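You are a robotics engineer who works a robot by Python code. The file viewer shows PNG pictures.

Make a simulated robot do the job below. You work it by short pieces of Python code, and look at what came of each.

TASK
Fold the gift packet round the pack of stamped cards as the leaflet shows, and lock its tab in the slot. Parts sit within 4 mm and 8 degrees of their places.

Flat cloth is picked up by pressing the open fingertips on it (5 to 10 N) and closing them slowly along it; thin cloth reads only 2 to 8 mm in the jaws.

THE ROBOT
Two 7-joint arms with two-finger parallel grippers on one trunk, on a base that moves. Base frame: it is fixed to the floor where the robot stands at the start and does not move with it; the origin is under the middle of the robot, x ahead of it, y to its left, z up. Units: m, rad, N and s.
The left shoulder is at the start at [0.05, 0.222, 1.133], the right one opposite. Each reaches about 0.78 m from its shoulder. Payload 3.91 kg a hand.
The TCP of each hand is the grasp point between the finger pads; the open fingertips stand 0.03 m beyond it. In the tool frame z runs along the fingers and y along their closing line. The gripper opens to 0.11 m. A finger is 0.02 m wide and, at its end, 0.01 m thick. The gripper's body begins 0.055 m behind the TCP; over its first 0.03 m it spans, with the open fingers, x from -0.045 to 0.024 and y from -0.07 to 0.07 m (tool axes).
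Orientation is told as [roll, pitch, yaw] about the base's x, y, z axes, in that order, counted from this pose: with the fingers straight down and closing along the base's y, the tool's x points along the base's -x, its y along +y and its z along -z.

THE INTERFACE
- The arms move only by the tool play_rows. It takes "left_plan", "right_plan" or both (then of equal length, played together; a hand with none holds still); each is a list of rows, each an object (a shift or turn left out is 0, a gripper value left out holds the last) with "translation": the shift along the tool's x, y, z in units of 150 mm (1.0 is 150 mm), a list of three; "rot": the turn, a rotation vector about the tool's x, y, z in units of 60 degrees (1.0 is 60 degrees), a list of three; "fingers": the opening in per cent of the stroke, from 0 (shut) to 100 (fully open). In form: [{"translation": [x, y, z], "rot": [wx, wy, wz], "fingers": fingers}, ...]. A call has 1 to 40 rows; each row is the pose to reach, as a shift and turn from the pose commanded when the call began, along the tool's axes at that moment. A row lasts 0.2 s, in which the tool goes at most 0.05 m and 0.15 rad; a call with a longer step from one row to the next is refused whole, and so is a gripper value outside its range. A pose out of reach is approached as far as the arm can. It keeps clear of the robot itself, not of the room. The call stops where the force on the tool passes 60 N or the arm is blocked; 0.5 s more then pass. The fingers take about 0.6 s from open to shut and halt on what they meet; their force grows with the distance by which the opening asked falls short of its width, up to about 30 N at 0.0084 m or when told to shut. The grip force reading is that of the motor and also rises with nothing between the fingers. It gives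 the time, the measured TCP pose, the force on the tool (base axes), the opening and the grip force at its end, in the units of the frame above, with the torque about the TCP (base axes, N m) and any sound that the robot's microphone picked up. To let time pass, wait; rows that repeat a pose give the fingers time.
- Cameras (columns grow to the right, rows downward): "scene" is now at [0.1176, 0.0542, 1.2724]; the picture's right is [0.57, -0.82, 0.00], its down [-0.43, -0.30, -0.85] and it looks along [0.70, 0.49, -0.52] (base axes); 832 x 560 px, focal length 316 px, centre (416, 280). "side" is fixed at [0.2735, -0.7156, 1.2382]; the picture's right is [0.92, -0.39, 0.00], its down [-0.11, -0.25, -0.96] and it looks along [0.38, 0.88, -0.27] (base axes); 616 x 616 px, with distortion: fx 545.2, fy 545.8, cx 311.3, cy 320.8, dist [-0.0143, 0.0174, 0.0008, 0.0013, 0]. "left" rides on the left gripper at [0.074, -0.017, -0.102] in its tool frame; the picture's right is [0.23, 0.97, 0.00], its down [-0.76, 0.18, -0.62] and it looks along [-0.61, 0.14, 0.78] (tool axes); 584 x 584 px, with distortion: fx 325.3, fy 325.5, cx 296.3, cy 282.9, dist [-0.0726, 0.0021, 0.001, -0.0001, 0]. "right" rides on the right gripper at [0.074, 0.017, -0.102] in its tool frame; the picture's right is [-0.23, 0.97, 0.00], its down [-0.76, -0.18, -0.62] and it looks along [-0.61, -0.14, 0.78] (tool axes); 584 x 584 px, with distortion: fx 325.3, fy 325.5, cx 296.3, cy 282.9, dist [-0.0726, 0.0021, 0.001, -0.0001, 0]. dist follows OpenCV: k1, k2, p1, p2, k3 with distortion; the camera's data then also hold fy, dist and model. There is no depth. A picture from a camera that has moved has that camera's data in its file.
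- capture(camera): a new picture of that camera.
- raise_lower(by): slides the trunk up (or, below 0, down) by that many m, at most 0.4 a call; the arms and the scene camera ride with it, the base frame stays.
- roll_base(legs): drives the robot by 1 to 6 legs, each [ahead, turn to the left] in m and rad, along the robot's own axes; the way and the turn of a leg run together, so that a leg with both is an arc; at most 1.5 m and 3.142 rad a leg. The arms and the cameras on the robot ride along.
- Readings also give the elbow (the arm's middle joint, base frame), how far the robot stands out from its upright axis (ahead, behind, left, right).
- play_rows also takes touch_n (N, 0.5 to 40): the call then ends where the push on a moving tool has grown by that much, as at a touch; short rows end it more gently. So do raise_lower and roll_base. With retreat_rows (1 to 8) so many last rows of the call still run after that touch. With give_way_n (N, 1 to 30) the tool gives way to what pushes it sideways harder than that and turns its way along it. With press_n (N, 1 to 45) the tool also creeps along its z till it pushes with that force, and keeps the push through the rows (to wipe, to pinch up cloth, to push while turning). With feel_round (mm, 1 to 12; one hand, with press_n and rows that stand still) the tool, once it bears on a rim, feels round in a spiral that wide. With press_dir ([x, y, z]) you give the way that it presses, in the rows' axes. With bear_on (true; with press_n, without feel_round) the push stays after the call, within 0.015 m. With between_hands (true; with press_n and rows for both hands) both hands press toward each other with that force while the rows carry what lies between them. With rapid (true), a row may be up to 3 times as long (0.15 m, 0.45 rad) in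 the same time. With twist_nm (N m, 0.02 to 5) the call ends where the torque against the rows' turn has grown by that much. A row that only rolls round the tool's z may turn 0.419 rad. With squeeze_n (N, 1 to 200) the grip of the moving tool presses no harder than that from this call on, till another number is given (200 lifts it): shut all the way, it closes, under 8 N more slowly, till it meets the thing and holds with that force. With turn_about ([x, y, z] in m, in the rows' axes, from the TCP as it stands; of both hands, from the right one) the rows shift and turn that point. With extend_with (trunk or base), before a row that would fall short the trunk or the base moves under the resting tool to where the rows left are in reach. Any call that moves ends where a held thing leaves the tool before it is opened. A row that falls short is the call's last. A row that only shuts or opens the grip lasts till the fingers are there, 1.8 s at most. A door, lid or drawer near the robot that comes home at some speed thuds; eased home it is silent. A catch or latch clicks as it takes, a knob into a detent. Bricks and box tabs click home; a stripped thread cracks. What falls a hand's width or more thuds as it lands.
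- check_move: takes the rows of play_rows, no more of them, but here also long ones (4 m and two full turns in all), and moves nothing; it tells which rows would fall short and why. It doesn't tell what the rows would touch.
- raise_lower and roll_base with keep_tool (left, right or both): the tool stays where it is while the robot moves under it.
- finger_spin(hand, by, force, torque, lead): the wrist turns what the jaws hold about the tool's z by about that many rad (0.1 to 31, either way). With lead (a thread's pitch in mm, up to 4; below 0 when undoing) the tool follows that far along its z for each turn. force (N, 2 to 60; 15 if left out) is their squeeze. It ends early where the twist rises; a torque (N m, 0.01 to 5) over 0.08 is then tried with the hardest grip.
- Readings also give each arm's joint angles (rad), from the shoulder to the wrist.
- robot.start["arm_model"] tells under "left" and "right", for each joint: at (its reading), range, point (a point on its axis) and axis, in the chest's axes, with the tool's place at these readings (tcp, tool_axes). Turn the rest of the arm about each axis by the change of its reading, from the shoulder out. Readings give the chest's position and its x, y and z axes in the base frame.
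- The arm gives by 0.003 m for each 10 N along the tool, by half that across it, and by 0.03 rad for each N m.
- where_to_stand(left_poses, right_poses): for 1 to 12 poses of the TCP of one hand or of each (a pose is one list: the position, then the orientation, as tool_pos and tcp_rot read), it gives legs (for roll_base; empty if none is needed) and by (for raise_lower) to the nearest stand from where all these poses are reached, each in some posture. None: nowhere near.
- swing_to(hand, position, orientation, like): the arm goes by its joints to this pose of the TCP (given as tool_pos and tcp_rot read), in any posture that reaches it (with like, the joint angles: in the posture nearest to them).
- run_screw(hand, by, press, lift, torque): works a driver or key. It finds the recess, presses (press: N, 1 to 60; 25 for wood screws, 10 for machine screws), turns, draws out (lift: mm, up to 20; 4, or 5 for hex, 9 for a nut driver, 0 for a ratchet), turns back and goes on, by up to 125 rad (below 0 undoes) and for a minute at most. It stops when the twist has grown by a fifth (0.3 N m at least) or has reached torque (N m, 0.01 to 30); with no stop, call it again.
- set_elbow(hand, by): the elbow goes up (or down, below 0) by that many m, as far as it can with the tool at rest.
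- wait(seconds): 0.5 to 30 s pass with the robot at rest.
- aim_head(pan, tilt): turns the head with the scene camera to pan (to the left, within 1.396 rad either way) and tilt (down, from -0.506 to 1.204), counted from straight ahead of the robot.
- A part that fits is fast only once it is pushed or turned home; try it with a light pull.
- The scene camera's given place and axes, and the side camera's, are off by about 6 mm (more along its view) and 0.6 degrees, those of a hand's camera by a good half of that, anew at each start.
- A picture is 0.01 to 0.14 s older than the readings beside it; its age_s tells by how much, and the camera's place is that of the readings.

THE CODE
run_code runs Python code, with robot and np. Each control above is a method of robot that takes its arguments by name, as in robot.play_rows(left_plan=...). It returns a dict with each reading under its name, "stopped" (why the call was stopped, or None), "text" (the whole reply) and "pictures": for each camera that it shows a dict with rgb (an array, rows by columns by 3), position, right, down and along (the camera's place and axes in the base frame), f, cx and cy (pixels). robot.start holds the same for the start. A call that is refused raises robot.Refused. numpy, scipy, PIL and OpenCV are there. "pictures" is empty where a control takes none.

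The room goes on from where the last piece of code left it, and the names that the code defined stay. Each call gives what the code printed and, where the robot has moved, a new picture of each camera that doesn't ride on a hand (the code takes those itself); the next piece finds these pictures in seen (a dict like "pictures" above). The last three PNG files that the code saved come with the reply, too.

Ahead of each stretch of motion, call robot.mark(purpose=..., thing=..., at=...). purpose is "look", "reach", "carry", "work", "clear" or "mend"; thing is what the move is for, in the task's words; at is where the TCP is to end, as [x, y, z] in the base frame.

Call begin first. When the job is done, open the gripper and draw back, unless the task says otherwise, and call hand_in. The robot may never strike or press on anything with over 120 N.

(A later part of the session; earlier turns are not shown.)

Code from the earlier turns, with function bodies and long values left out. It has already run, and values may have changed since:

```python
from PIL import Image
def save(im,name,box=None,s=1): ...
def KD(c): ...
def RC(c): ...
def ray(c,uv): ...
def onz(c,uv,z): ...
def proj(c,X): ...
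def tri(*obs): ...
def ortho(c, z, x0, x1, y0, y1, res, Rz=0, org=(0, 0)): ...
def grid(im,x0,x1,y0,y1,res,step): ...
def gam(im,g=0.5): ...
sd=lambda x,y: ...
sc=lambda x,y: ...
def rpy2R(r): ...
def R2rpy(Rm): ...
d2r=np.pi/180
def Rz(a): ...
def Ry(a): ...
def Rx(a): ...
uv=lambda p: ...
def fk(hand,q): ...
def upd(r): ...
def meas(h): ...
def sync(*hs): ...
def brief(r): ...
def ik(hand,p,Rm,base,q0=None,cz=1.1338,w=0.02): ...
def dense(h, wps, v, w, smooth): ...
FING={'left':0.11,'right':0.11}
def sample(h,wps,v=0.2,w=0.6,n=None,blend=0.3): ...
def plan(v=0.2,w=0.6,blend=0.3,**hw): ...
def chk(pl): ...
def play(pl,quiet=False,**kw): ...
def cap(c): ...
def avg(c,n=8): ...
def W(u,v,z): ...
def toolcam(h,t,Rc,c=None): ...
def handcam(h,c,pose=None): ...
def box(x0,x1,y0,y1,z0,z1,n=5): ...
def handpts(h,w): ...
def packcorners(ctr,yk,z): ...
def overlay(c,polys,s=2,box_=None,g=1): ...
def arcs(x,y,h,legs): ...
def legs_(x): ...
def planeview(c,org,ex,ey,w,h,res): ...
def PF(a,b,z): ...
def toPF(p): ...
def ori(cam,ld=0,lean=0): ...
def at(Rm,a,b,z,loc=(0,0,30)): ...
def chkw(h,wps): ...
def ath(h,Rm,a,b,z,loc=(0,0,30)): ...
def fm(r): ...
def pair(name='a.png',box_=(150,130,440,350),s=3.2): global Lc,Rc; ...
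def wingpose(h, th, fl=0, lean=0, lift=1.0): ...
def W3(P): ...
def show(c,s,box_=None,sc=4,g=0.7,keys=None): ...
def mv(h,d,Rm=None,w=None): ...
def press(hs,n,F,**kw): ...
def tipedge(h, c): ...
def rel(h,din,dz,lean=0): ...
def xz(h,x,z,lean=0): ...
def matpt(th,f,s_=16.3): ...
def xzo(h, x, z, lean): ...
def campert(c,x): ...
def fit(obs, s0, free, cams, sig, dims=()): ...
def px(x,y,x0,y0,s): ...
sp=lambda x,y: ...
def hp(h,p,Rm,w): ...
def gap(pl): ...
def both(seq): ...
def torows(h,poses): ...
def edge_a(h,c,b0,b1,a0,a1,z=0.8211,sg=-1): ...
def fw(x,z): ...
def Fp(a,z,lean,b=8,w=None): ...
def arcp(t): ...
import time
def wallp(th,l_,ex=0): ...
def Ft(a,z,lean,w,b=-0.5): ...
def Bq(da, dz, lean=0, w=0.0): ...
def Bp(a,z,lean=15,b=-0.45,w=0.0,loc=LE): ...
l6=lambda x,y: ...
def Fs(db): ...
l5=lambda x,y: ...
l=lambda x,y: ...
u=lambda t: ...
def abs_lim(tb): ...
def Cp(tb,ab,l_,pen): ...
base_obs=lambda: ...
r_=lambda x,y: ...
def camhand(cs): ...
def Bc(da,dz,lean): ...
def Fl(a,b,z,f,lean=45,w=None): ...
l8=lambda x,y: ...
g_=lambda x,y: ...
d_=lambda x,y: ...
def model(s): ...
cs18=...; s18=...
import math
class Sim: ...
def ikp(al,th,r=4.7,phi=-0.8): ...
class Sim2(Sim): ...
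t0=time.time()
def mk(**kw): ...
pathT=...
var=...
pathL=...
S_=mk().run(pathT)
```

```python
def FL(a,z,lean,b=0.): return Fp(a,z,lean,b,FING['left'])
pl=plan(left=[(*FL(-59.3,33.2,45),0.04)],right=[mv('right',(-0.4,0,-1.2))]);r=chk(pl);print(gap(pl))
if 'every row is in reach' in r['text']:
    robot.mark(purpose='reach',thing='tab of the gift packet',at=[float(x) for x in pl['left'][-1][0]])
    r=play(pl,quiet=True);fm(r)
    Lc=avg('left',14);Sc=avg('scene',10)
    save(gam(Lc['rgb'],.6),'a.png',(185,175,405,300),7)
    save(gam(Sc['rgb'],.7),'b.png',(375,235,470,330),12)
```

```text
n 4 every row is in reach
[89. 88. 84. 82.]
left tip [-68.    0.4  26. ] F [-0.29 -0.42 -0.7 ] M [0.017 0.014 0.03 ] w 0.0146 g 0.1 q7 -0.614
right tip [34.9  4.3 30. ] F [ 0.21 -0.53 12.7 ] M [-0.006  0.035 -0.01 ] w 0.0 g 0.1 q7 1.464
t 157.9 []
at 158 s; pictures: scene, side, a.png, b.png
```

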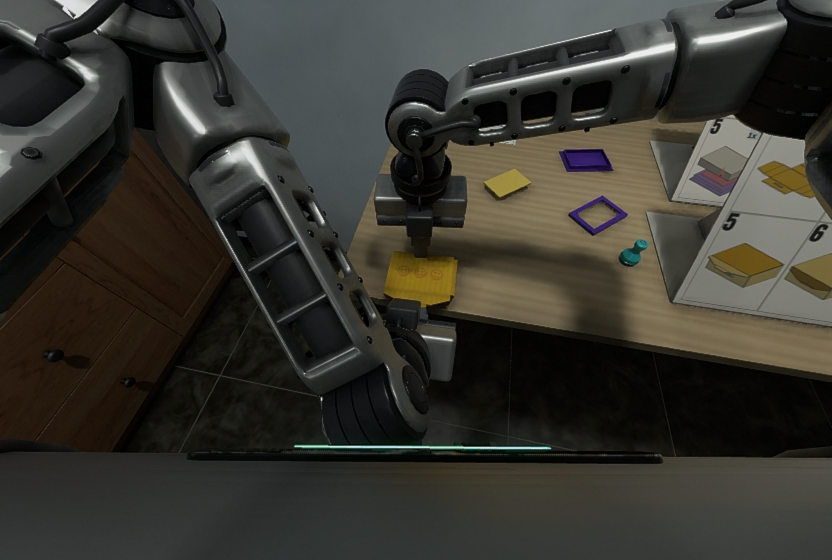

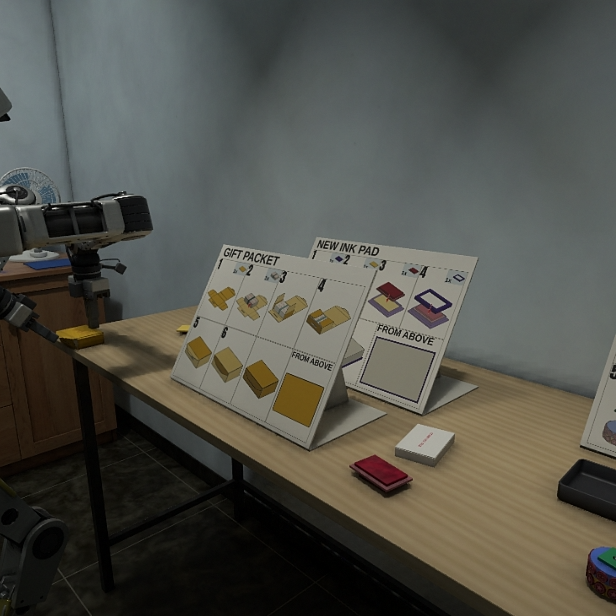

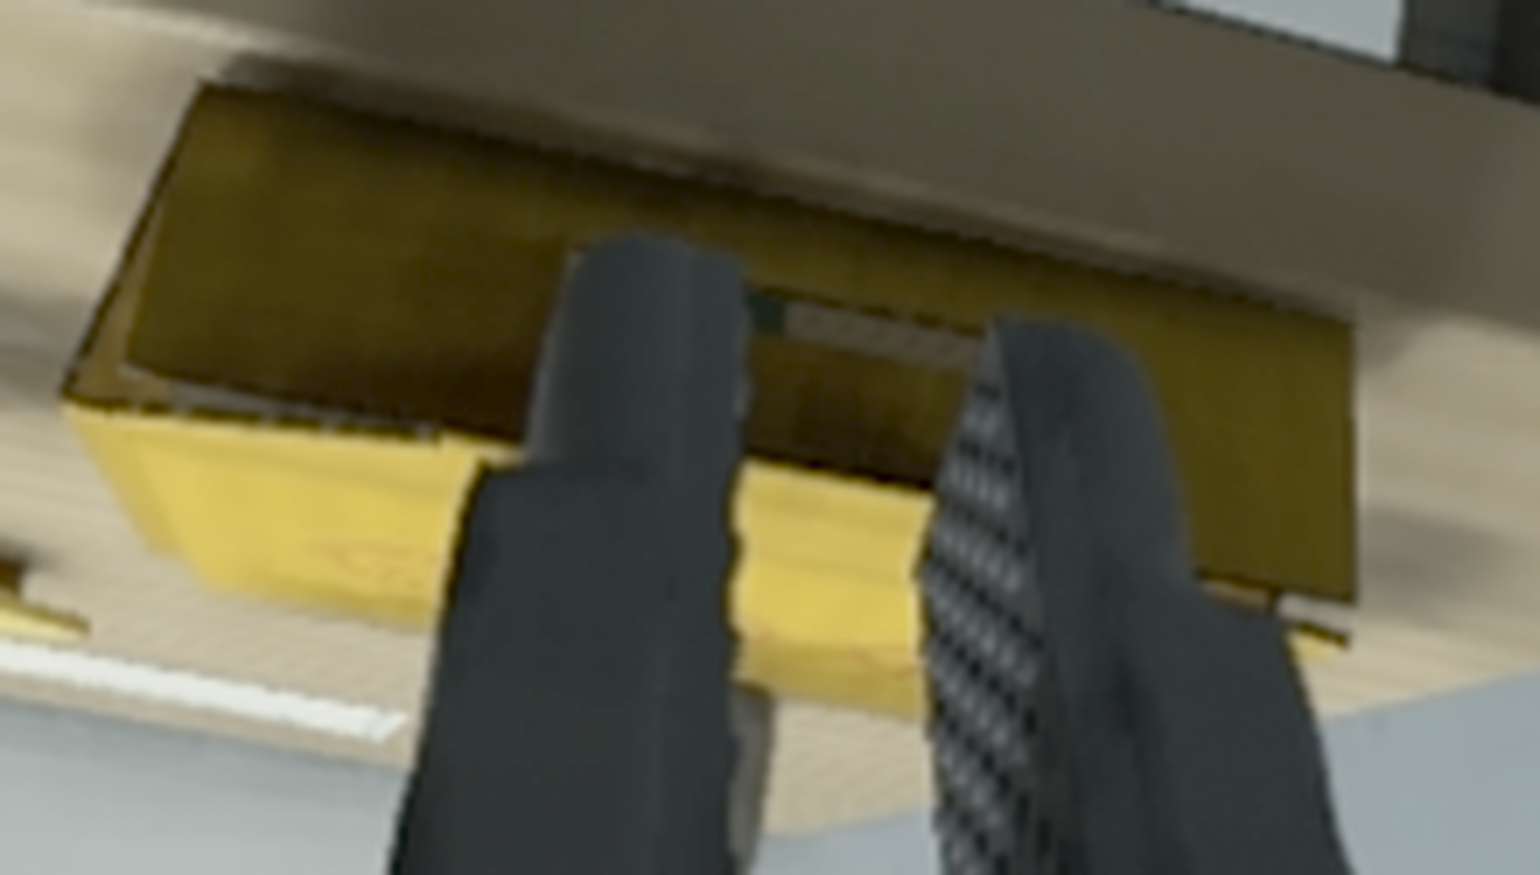

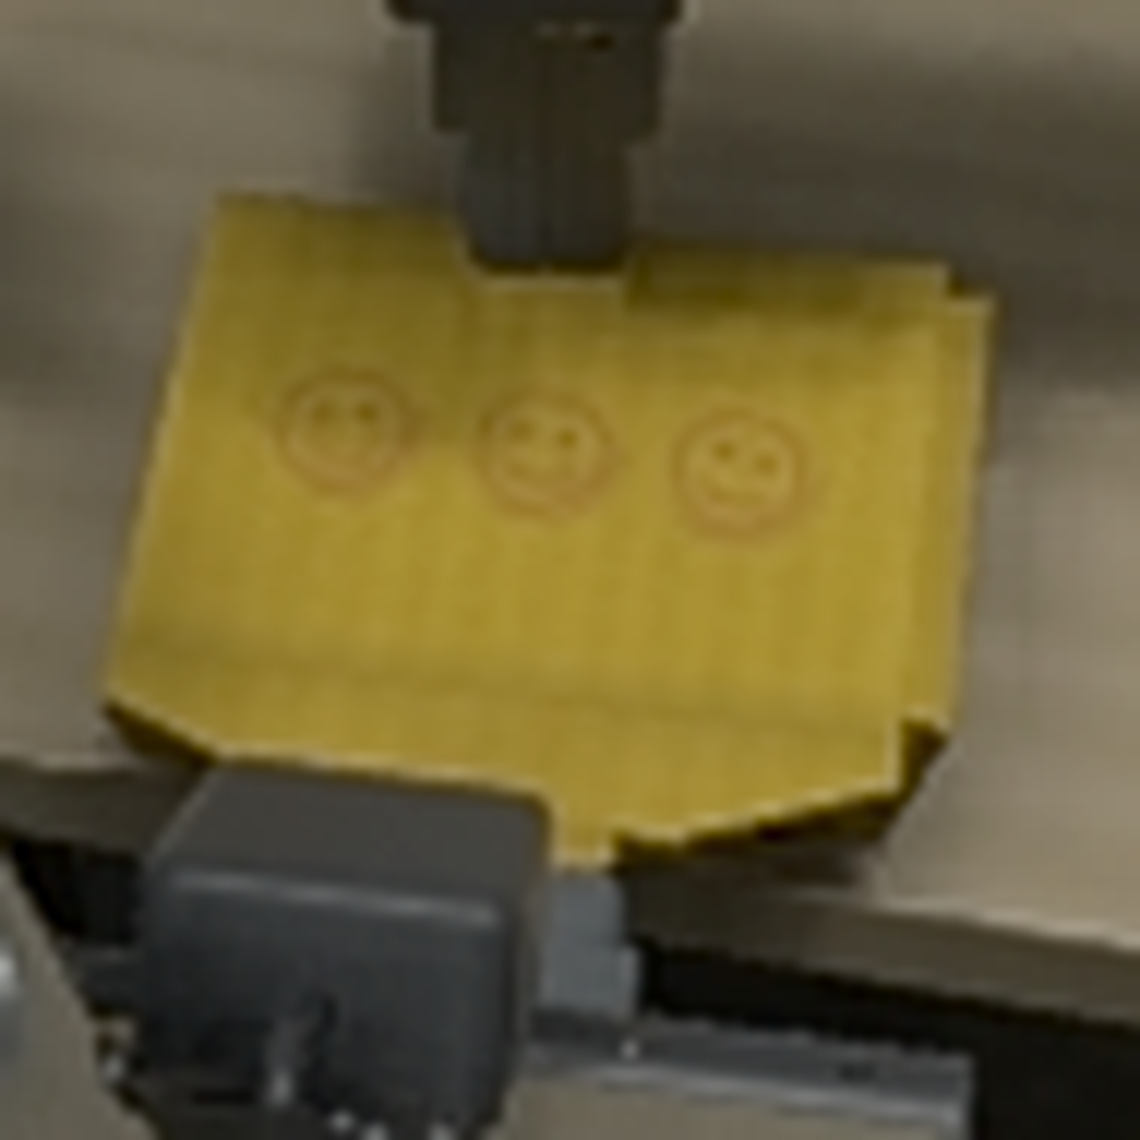

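```python
l7=lambda x,y:px(x,y,185,175,7)
obs=[('L','front',0,l7(206,86)),('L','front',1,l7(124,364)),('L','front',2,l7(1355,604)),('L','front',3,l7(1353,324)),('L','wR',1,l7(62,398)),('L','slot',0,l7(572,247)),('L','lip',1,l7(101,408)),('L','lip',4,l7(1349,641)),('L','lip',2,l7(440,436)),('L','lid',0,l7(205,580)),
('S','lid',0,g_(948,265)),('S','lid',3,g_(216,198)),('S','wR',2,g_(995,300)),('S','wR',1,g_(948,730)),('S','lip',1,g_(893,790)),('S','lip',4,g_(103,697)),('S','lip',2,g_(672,842)),('S','tab',0,g_(612,838)),('S','lip',0,g_(899,736)),('S','lip',5,g_(113,645))]
s0=dict(s18);s0.update(a=0,b=0,rot=0)
Scal=dict(cs18['S']);Scal['rgb']=Sc['rgb']
s19,cs19=fit(obs,s0,['wR','front','lid','lip','a','b','rot'],dict(L=handcam('left',Lc),S=Scal),dict(L=(2,8),S=(.3,.5)))
P_=model(s19);print({k:P_[k].round(1).tolist() for k in('tabm',)});camhand(cs19)
print('LE by scene',toPF(onz(cs19['S'],g_(585,869),0.8532)).round(1),'tab tip edge',toPF(onz(cs19['L'],l7(840,475),0.8488)).round(1))
Image.fromarray(show(cs19['L'],s19,(185,175,405,300),7,keys=['lid','lip','tab','front','slot','wR'])).save('a.png')
```

```text
{'wL': 95, 'wR': np.float64(77.7), 'fL': 85, 'fR': 98, 'front': np.float64(72.3), 'a': np.float64(-0.3), 'b': np.float64(-0.1), 'rot': np.float64(0.0), 'pa': np.float64(1.8), 'pb': np.float64(-3.2), 'prot': np.float64(0.2), 'pz': np.float64(22.4), 'back': np.float64(88.5), 'lid': np.float64(92.2), 'lip': np.float64(-1.7), 'tab': 6} {} rms px 0.51 {'L': array([-0. ,  0.9, -1.7,  8.5, -5.2, -1.3]), 'S': array([ 0., -0., -0., -0.,  0.,  0.])}
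{'tabm': [[-52.6, -0.1, 29.1], [-59.3, -0.1, 28.5]]}
left cmd [-59.3   0.   33.2] meas [-61.1   0.4  32.9] cam [-58.7   0.8  32.9]
LE by scene [-59.4 -13.2  33.2] tab tip edge [-62.4   2.7  28.8]
at 158 s; pictures: a.png
```

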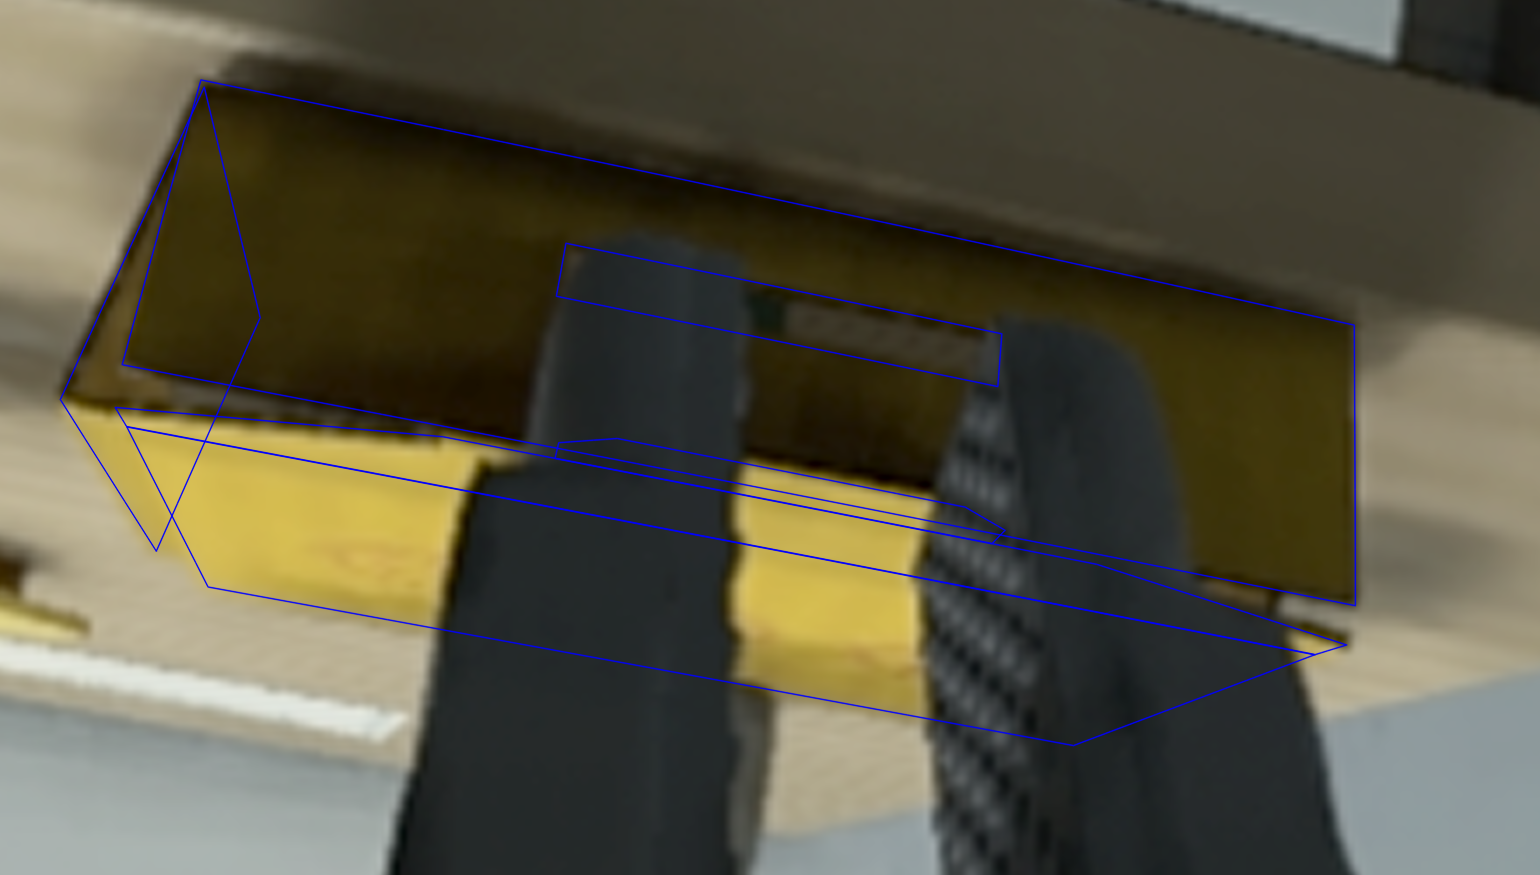

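```python
OFFS=np.array([-0.5,0.2])
def rowsF(path,n):
    P=np.array(path,float);s=np.r_[0,np.cumsum(np.linalg.norm(np.diff(P[:,:2],axis=0),axis=1))]
    t=n if not np.isscalar(n) else np.linspace(0,1,n+1)[1:]
    return [FL(np.interp(x*s[-1],s,P[:,0])+OFFS[0],np.interp(x*s[-1],s,P[:,1])+OFFS[1],np.interp(x*s[-1],s,P[:,2]),-0.5) for x in t]
pl={'left':rowsF([(-58.8,33,45)]+pathT[1:],np.array([.12,.24,.35,.45,.54,.62,.69,.76,.82,.88,.93,.97,1.]))}
r=chk(pl);print(gap(pl))
if 'every row is in reach' in r['text']:
    robot.mark(purpose='work',thing='tab of the gift packet',at=[float(x) for x in pl['left'][-1][0]])
    r=play(pl,quiet=True);fm(r)
    Lc=avg('left',14);Sc=avg('scene',10);Dd=avg('side',8)
    save(gam(Lc['rgb'],.55),'a.png',(175,175,415,310),6)
    save(gam(Sc['rgb'],.7),'b.png',(375,235,470,330),10)
    save(gam(Dd['rgb'],.7),'c.png',(35,305,125,360),12)
```

```text
n 13 every row is in reach
[81. 80. 79. 78. 78. 75. 72. 69. 67. 64. 63. 62. 62.]
left tip [-56.5   1.1  16.7] F [-1.68  0.4  -0.9 ] M [-0.014  0.017 -0.02 ] w 0.0146 g 0.0 q7 -0.702
right tip [35.5  4.3 30.1] F [ 1.67 -0.18 12.5 ] M [-0.038  0.038 -0.01 ] w 0.0 g 0.1 q7 1.464
t 160.6 []
at 161 s; pictures: scene, side, a.png, b.png, c.png
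```

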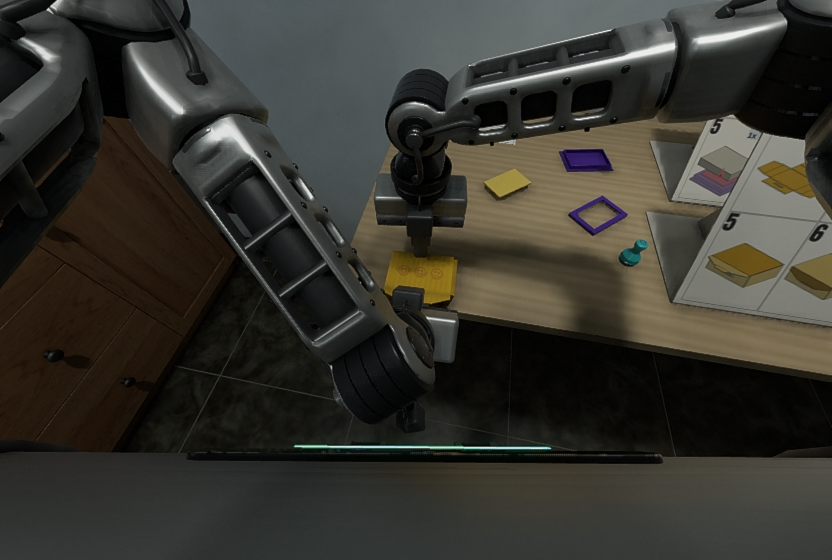

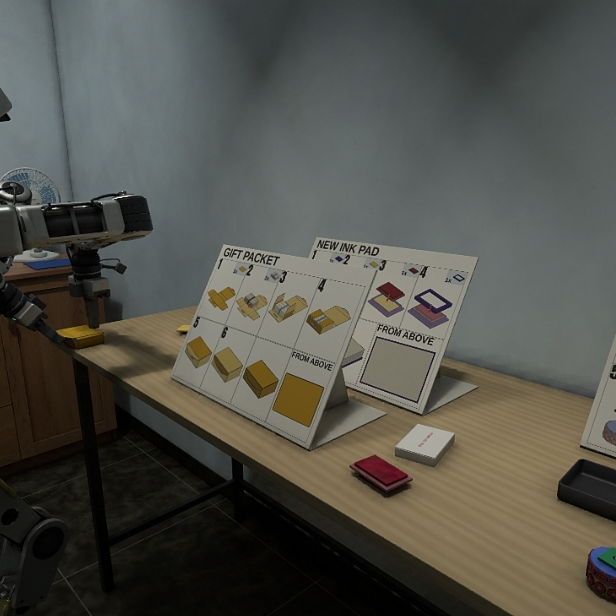

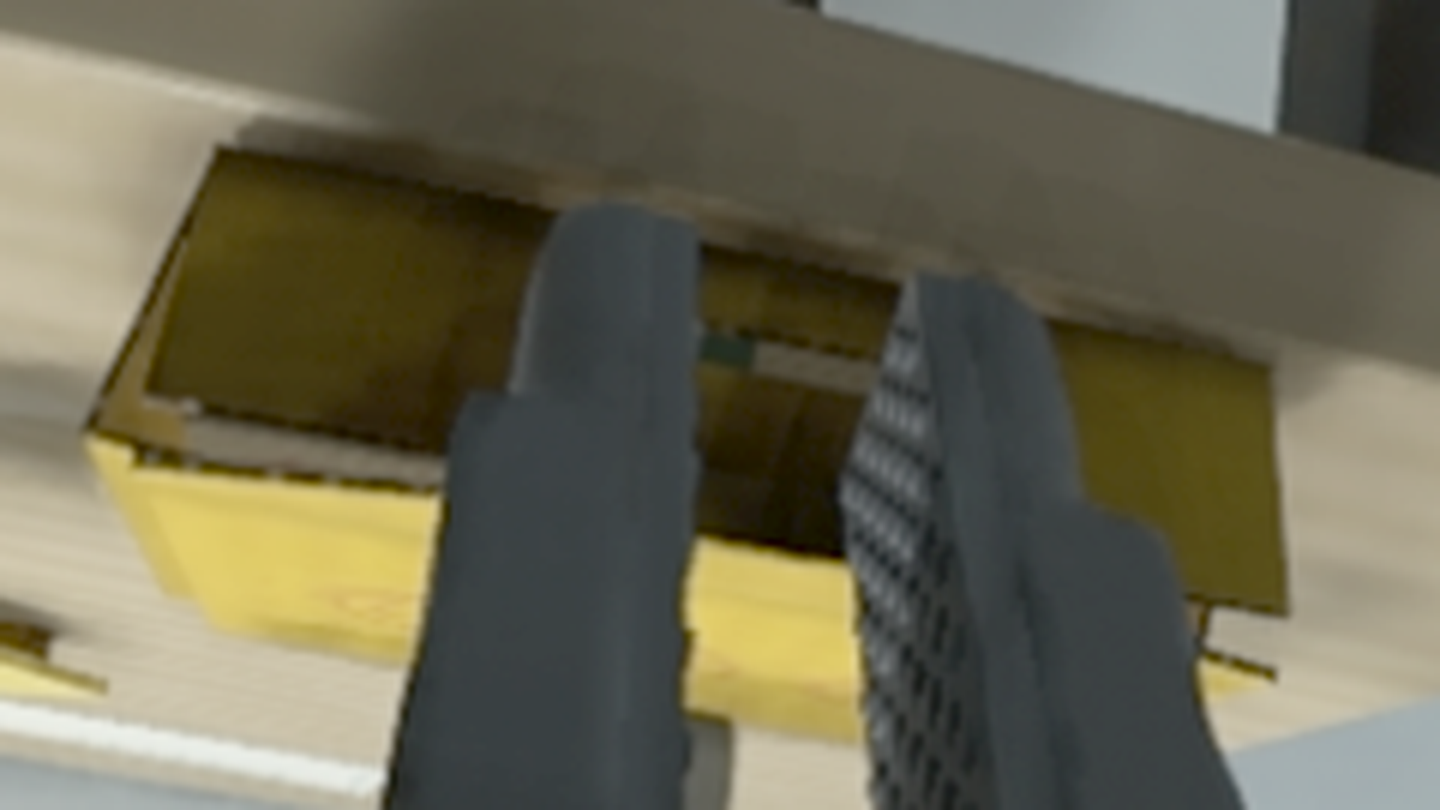

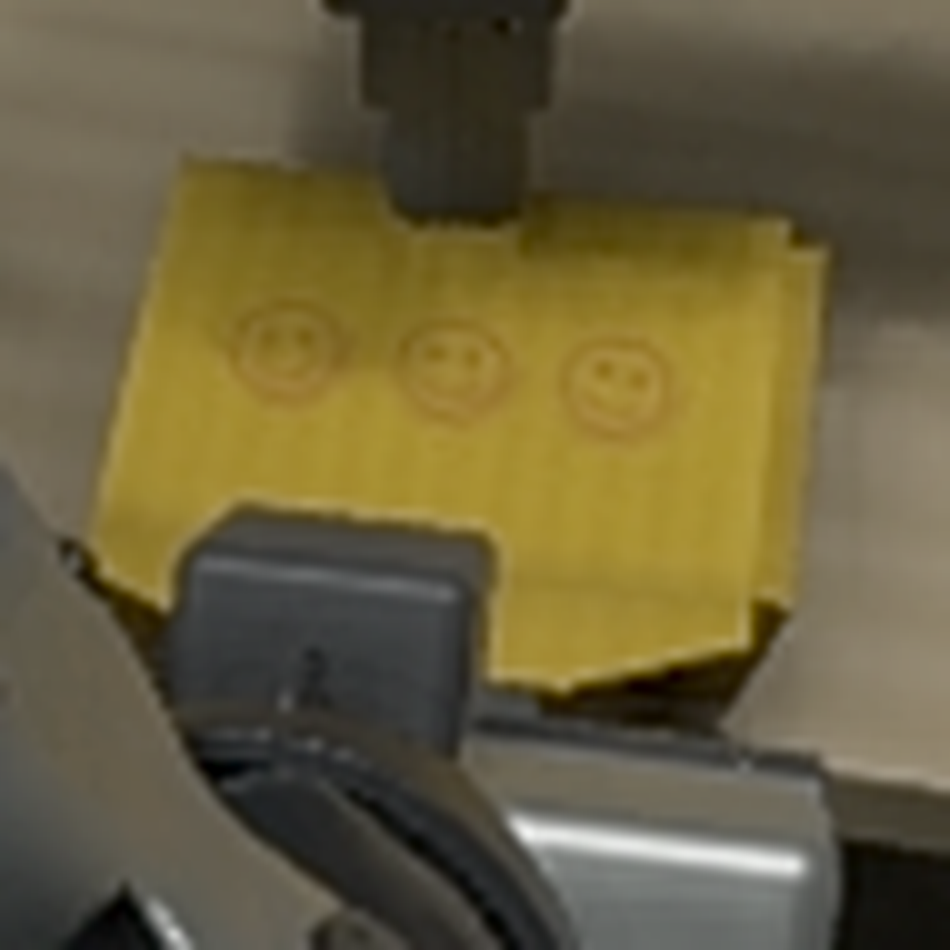

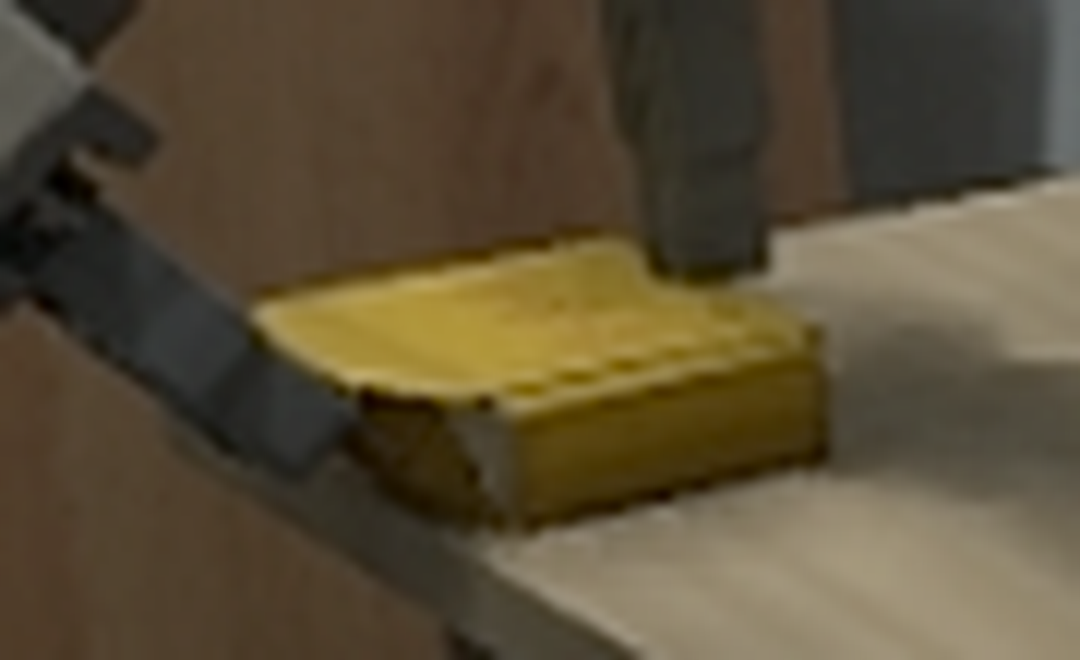

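```python
Lc=avg('left',40)
im=Lc['rgb'][215:285,280:330].astype(float);im=np.clip(im/45,0,1)**0.6*255
save(im.astype('uint8'),'b.png',None,14)
l6=lambda x,y:px(x,y,175,175,6)
obs=[('L','front',0,l6(220,148)),('L','front',1,l6(146,394)),('L','front',2,l6(1287,613)),('L','front',3,l6(1271,368)),('L','wR',1,l6(85,430)),('L','lip',1,l6(132,457)),('L','lip',4,l6(1275,676)),('L','lid',0,l6(213,626)),('L','lip',2,l6(442,488))]
s20,cs20=fit(obs,s19,['front','lid','lip'],dict(L=handcam('left',Lc)),dict(L=(2,8)))
s20['tab']=130
P_=model(s20);print({k:P_[k].round(1).tolist() for k in('tabm',)},P_['lip'][0].round(1));camhand(cs20)
Image.fromarray(show(cs20['L'],s20,(175,175,415,310),6,g=.5,keys=['lid','lip','tab','front','slot'])).save('a.png')
```

```text
{'wL': 95, 'wR': np.float64(77.7), 'fL': 85, 'fR': 98, 'front': np.float64(71.6), 'a': np.float64(-0.3), 'b': np.float64(-0.1), 'rot': np.float64(0.0), 'pa': np.float64(1.8), 'pb': np.float64(-3.2), 'prot': np.float64(0.2), 'pz': np.float64(22.4), 'back': np.float64(88.5), 'lid': np.float64(90.9), 'lip': np.float64(-3.4), 'tab': 6} {} rms px 0.26 {'L': array([-0. , -1.2, -0.6,  2.6, -1.6,  2.3])}
{'tabm': [[-52.6, -0.1, 31.6], [-48.6, -0.1, 26.2]]} [-34.8 -47.5  30.4]
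left cmd [-46.3  -0.5  23.6] meas [-49.    1.1  23. ] cam [-46.7  -1.2  23.5]
at 161 s; pictures: b.png, a.png
```

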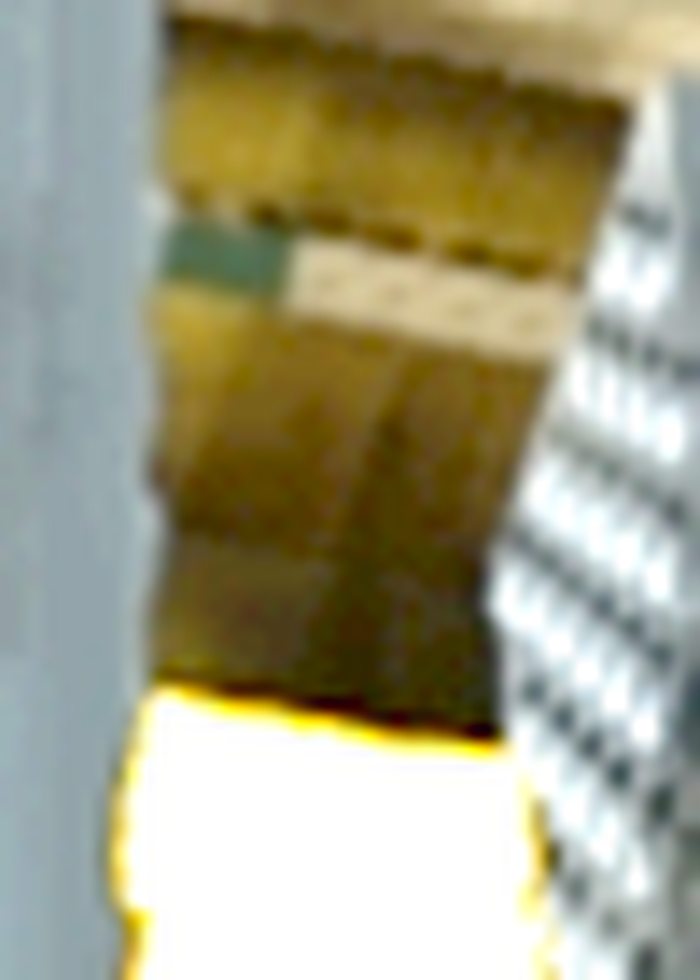

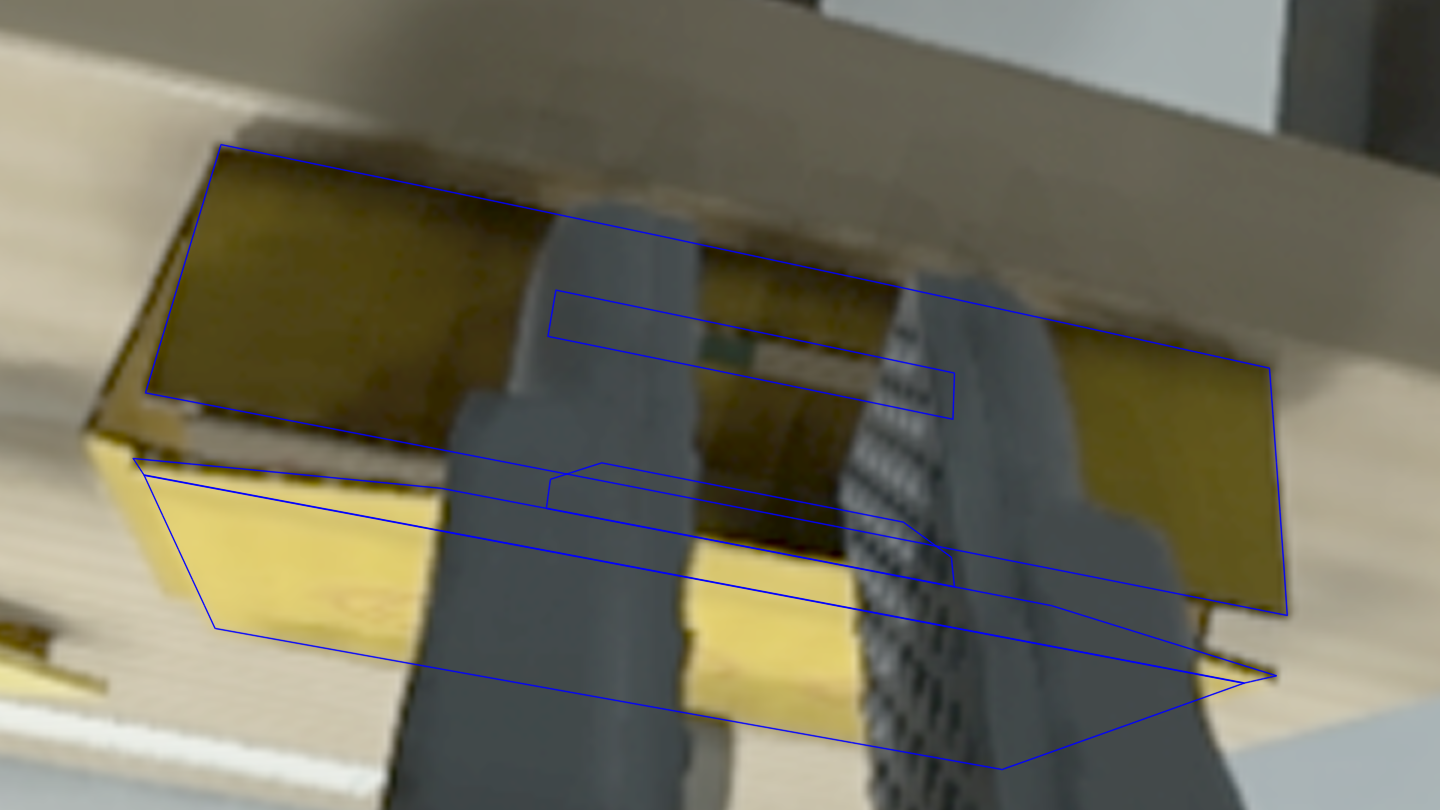

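```python
pathL2=[(-52,32.3,40),(-50.2,28.5,40),(-47.8,23.8,40),(-45,21,40),(-42,19,40),(-39.5,16.8,39),(-37.5,15,38),(-35.5,13.8,37),(-33.6,13.3,36),(-32.4,13.3,35)]
def trial(path,tab=100,**kw):
    s=mk(tab0=tab-2,**kw);s.x[2]=tab;s.run(path);return s
var=[{},dict(err=(1,0)),dict(err=(-1,0)),dict(err=(0,1)),dict(err=(0,-1)),dict(err=(-1,-1)),dict(mu=.33),dict(mu=.75),dict(muc=.35),dict(muc=.75),dict(hold=140),dict(hold=60),dict(tab=90),dict(tab=110),dict(ld=68),dict(ld=70.3)]
for v_ in var:
    S_=trial(pathL2,**v_);x=S_.x;print(v_,'lip %.0f tab %.0f wall %.0f'%(x[1],x[2],x[3]),'tip',np.round(S_.log[-1][3][1][1],1),'F end %.1f %.1f'%(-x[4]/.55,-x[5]/.4),'Fmax %.1f'%max(np.hypot(e[1][4]/.55,e[1][5]/.4) for e in S_.log),'phi max %.1f'%max(e[1][0] for e in S_.log))
```

```text
{} lip 89 tab 98 wall 91 tip [-28.5  11.6] F end 4.7 -1.1 Fmax 5.8 phi max 2.3
{'err': (1, 0)} lip 89 tab 98 wall 91 tip [-28.5  11.6] F end 6.4 -1.6 Fmax 7.0 phi max 2.3
{'err': (-1, 0)} lip 89 tab 98 wall 91 tip [-28.6  11.6] F end 3.0 -0.8 Fmax 5.0 phi max 2.1
{'err': (0, 1)} lip 89 tab 98 wall 91 tip [-28.5  11.6] F end 4.6 -1.1 Fmax 4.8 phi max 2.0
{'err': (0, -1)} lip 89 tab 98 wall 91 tip [-28.5  11.6] F end 4.7 -1.0 Fmax 6.8 phi max 2.5
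{'err': (-1, -1)} lip 89 tab 98 wall 91 tip [-28.6  11.6] F end 3.0 -0.8 Fmax 5.7 phi max 2.4
{'mu': 0.33} lip 89 tab 98 wall 91 tip [-28.5  11.6] F end 4.7 -0.8 Fmax 5.9 phi max 2.2
{'mu': 0.75} lip 89 tab 98 wall 91 tip [-28.5  11.6] F end 4.7 -1.6 Fmax 5.6 phi max 2.4
{'muc': 0.35} lip 89 tab 98 wall 91 tip [-28.5  11.6] F end 4.7 -1.1 Fmax 4.8 phi max -0.2
{'muc': 0.75} lip 89 tab 98 wall 91 tip [-28.5  11.6] F end 4.7 -1.0 Fmax 5.9 phi max 2.3
{'hold': 140} lip 89 tab 98 wall 91 tip [-28.5  11.6] F end 4.7 -1.1 Fmax 6.0 phi max 2.2
{'hold': 60} lip 89 tab 98 wall 91 tip [-28.5  11.6] F end 4.7 -1.1 Fmax 5.7 phi max 2.4
{'tab': 90} lip 89 tab 88 wall 91 tip [-28.5  10.6] F end 4.7 -1.1 Fmax 5.8 phi max 2.3
{'tab': 110} lip 89 tab 108 wall 91 tip [-28.8  12.7] F end 4.7 -1.1 Fmax 5.8 phi max 2.3
{'ld': 68} lip 88 tab 98 wall 91 tip [-28.5  11.6] F end 4.6 -1.1 Fmax 6.2 phi max 2.6
{'ld': 70.3} lip 91 tab 98 wall 91 tip [-28.5  11.8] F end 4.6 -1.1 Fmax 5.7 phi max 1.6
at 161 s; pictures: none, as the robot has not moved
```

```python
seqL=[(-48.8,23.8,40),(-53,25,40),(-55,29,40),(-53.6,32.3,40),(-51,30.5,40),(-49.3,27,40),(-47.6,23.7,40),(-45.4,21.4,40),(-43,19.6,40),(-41,18.1,39.5),(-39.8,17,39)]
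pl={'left':[FL(a_+OFFS[0],z_+OFFS[1],ln,-0.3) for a_,z_,ln in seqL],'right':[mv('right',(-0.8*min(1,(i+1)/6),0,0)) for i in range(len(seqL))]}
r=chk(pl);print(gap(pl))
if 'every row is in reach' in r['text']:
    robot.mark(purpose='work',thing='lip of the gift packet',at=[float(x) for x in pl['left'][-1][0]])
    r=play(pl,quiet=True);fm(r)
    Lc=avg('left',14);Sc=avg('scene',10);Dd=avg('side',8)
    save(gam(Lc['rgb'],.6),'a.png',(175,175,415,320),6)
    save(gam(Sc['rgb'],.7),'b.png',(375,235,470,330),10)
    save(gam(Dd['rgb'],.7),'c.png',(35,305,125,360),12)
```

```text
n 11 every row is in reach
[65. 69. 70. 69. 66. 64. 63. 60. 58. 55. 54.]
left tip [-51.1   0.9  11.3] F [-3.26 -0.22  0.5 ] M [-0.01   0.026 -0.02 ] w 0.015 g 0.7 q7 -0.73
right tip [34.7  4.3 30. ] F [ 2.2   0.79 13.3 ] M [ 0.024 -0.021  0.05 ] w 0.0 g 0.0 q7 1.468
t 163.2 []
at 163 s; pictures: scene, side, a.png, b.png, c.png
```

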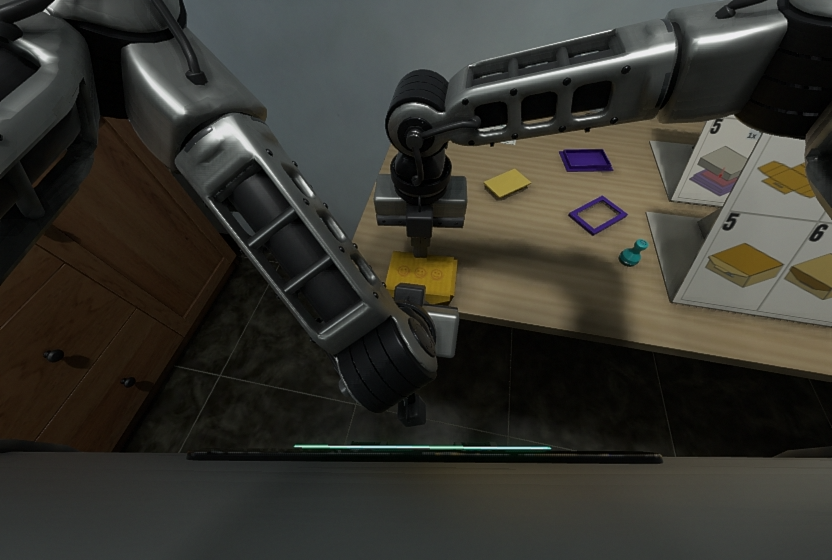

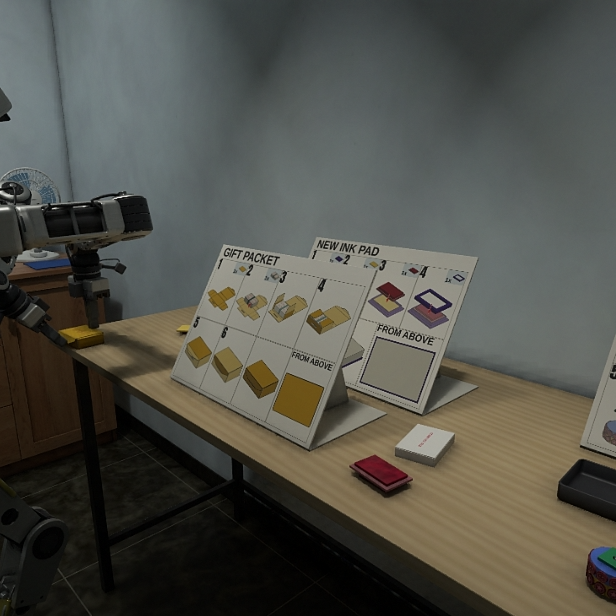

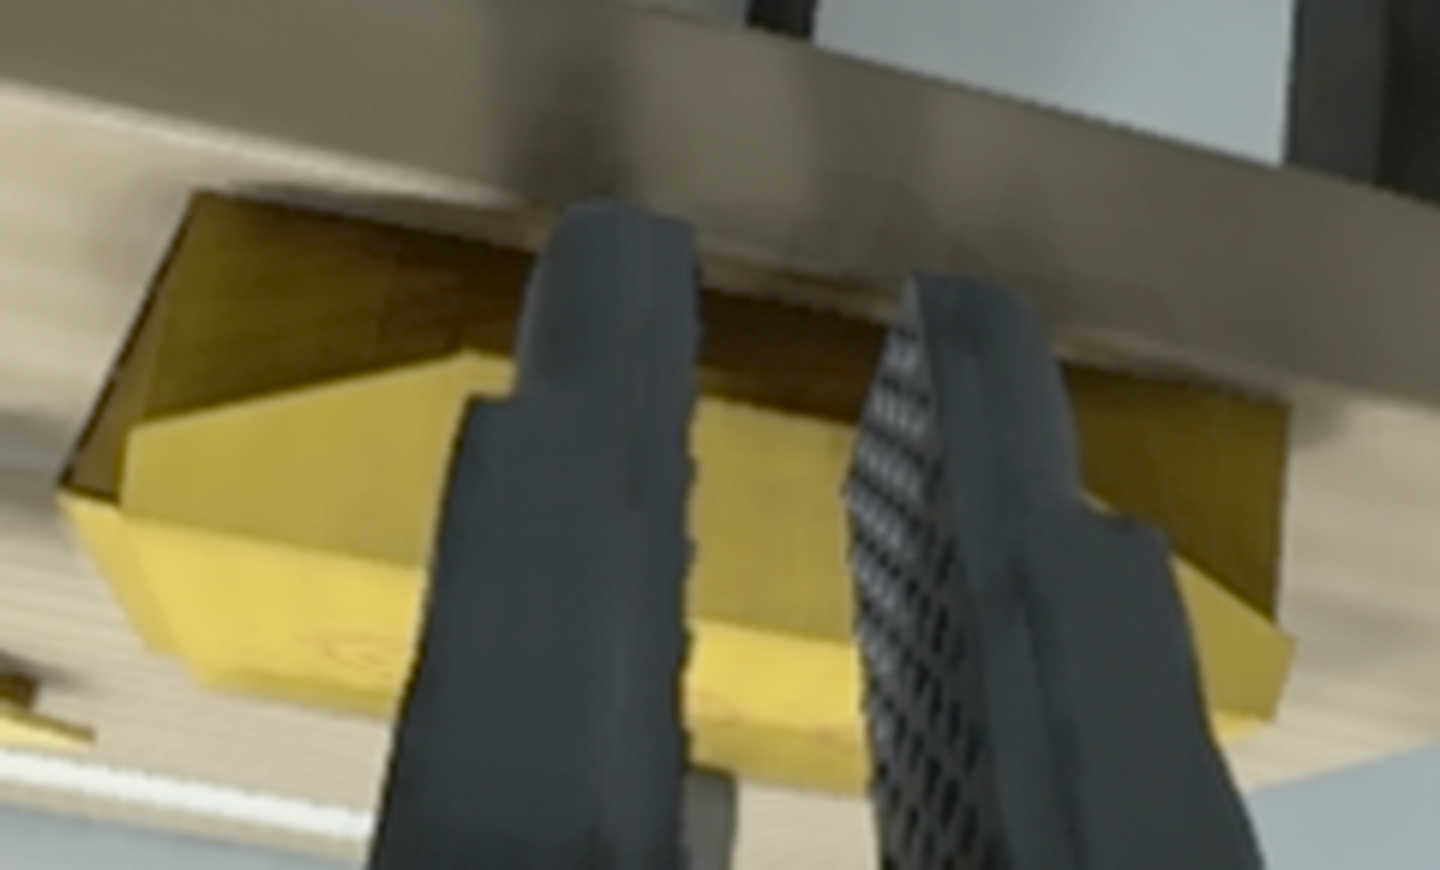

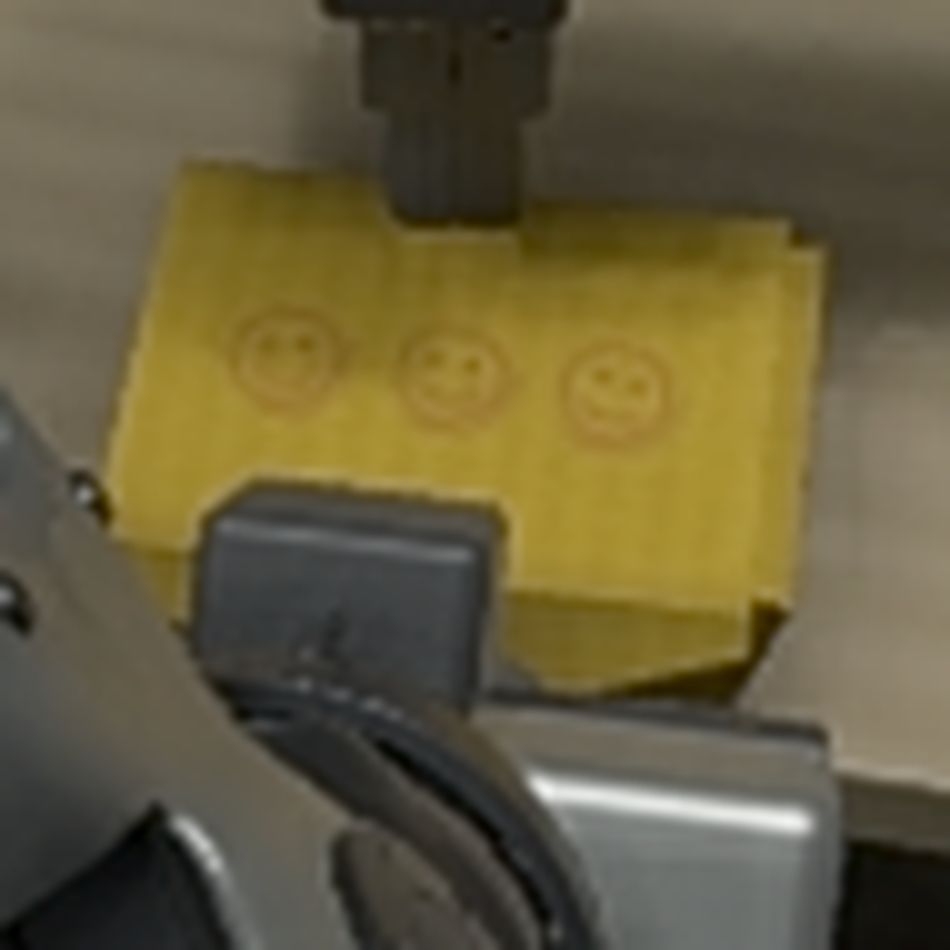

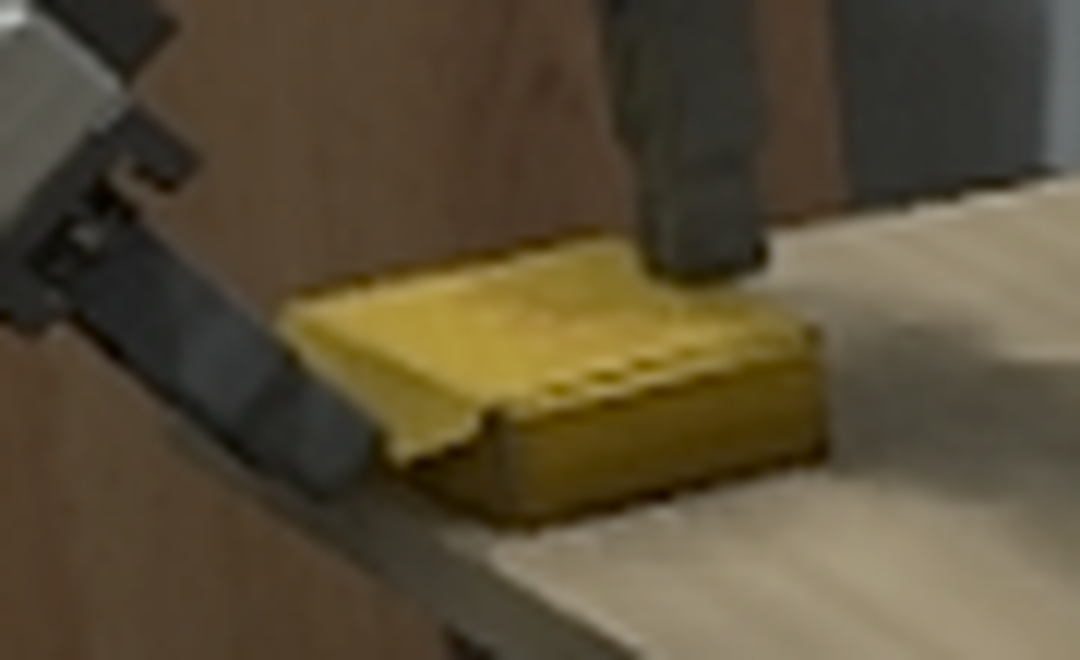

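```python
Lc=avg('left',40)
im=Lc['rgb'][205:285,280:330].astype(float);im=np.clip(im/45,0,1)**0.6*255
save(im.astype('uint8'),'b.png',None,12)
obs=[('L','front',0,l6(197,192)),('L','front',3,l6(1287,405)),('L','wR',1,l6(59,487)),('L','lip',1,l6(128,432)),('L','lip',0,l6(121,512)),('L','lip',4,l6(1294,641)),('L','lip',5,l6(1275,718)),('L','lid',0,l6(203,680)),('L','lip',2,l6(465,347))]
s0=dict(s20);s0.update(lip=55,tab=100,front=88,lid=92)
s21,cs21=fit(obs,s0,['lid','lip','wR'],dict(L=handcam('left',Lc)),dict(L=(2,8)))
P_=model(s21);print({k:P_[k].round(1).tolist() for k in('tabm',)},P_['lip'][0].round(1));camhand(cs21)
Image.fromarray(show(cs21['L'],s21,(175,175,415,320),6,g=.5,keys=['lid','lip','tab','front','slot'])).save('a.png')
```

```text
{'wL': 95, 'wR': np.float64(77.9), 'fL': 85, 'fR': 98, 'front': 88, 'a': np.float64(-0.3), 'b': np.float64(-0.1), 'rot': np.float64(0.0), 'pa': np.float64(1.8), 'pb': np.float64(-3.2), 'prot': np.float64(0.2), 'pz': np.float64(22.4), 'back': np.float64(88.5), 'lid': np.float64(92.2), 'lip': np.float64(57.4), 'tab': 100} {} rms px 0.38 {'L': array([-0.9, -0.4, -0.4,  9.8, -0.2, -7.3])}
{'tabm': [[-44.2, -0.1, 13.6], [-38.0, -0.1, 11.1]]} [-34.8 -47.5  28.7]
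left cmd [-40.3  -0.3  17.2] meas [-43.4   0.8  17.5] cam [-41.   -1.   17.6]
at 163 s; pictures: b.png, a.png
```

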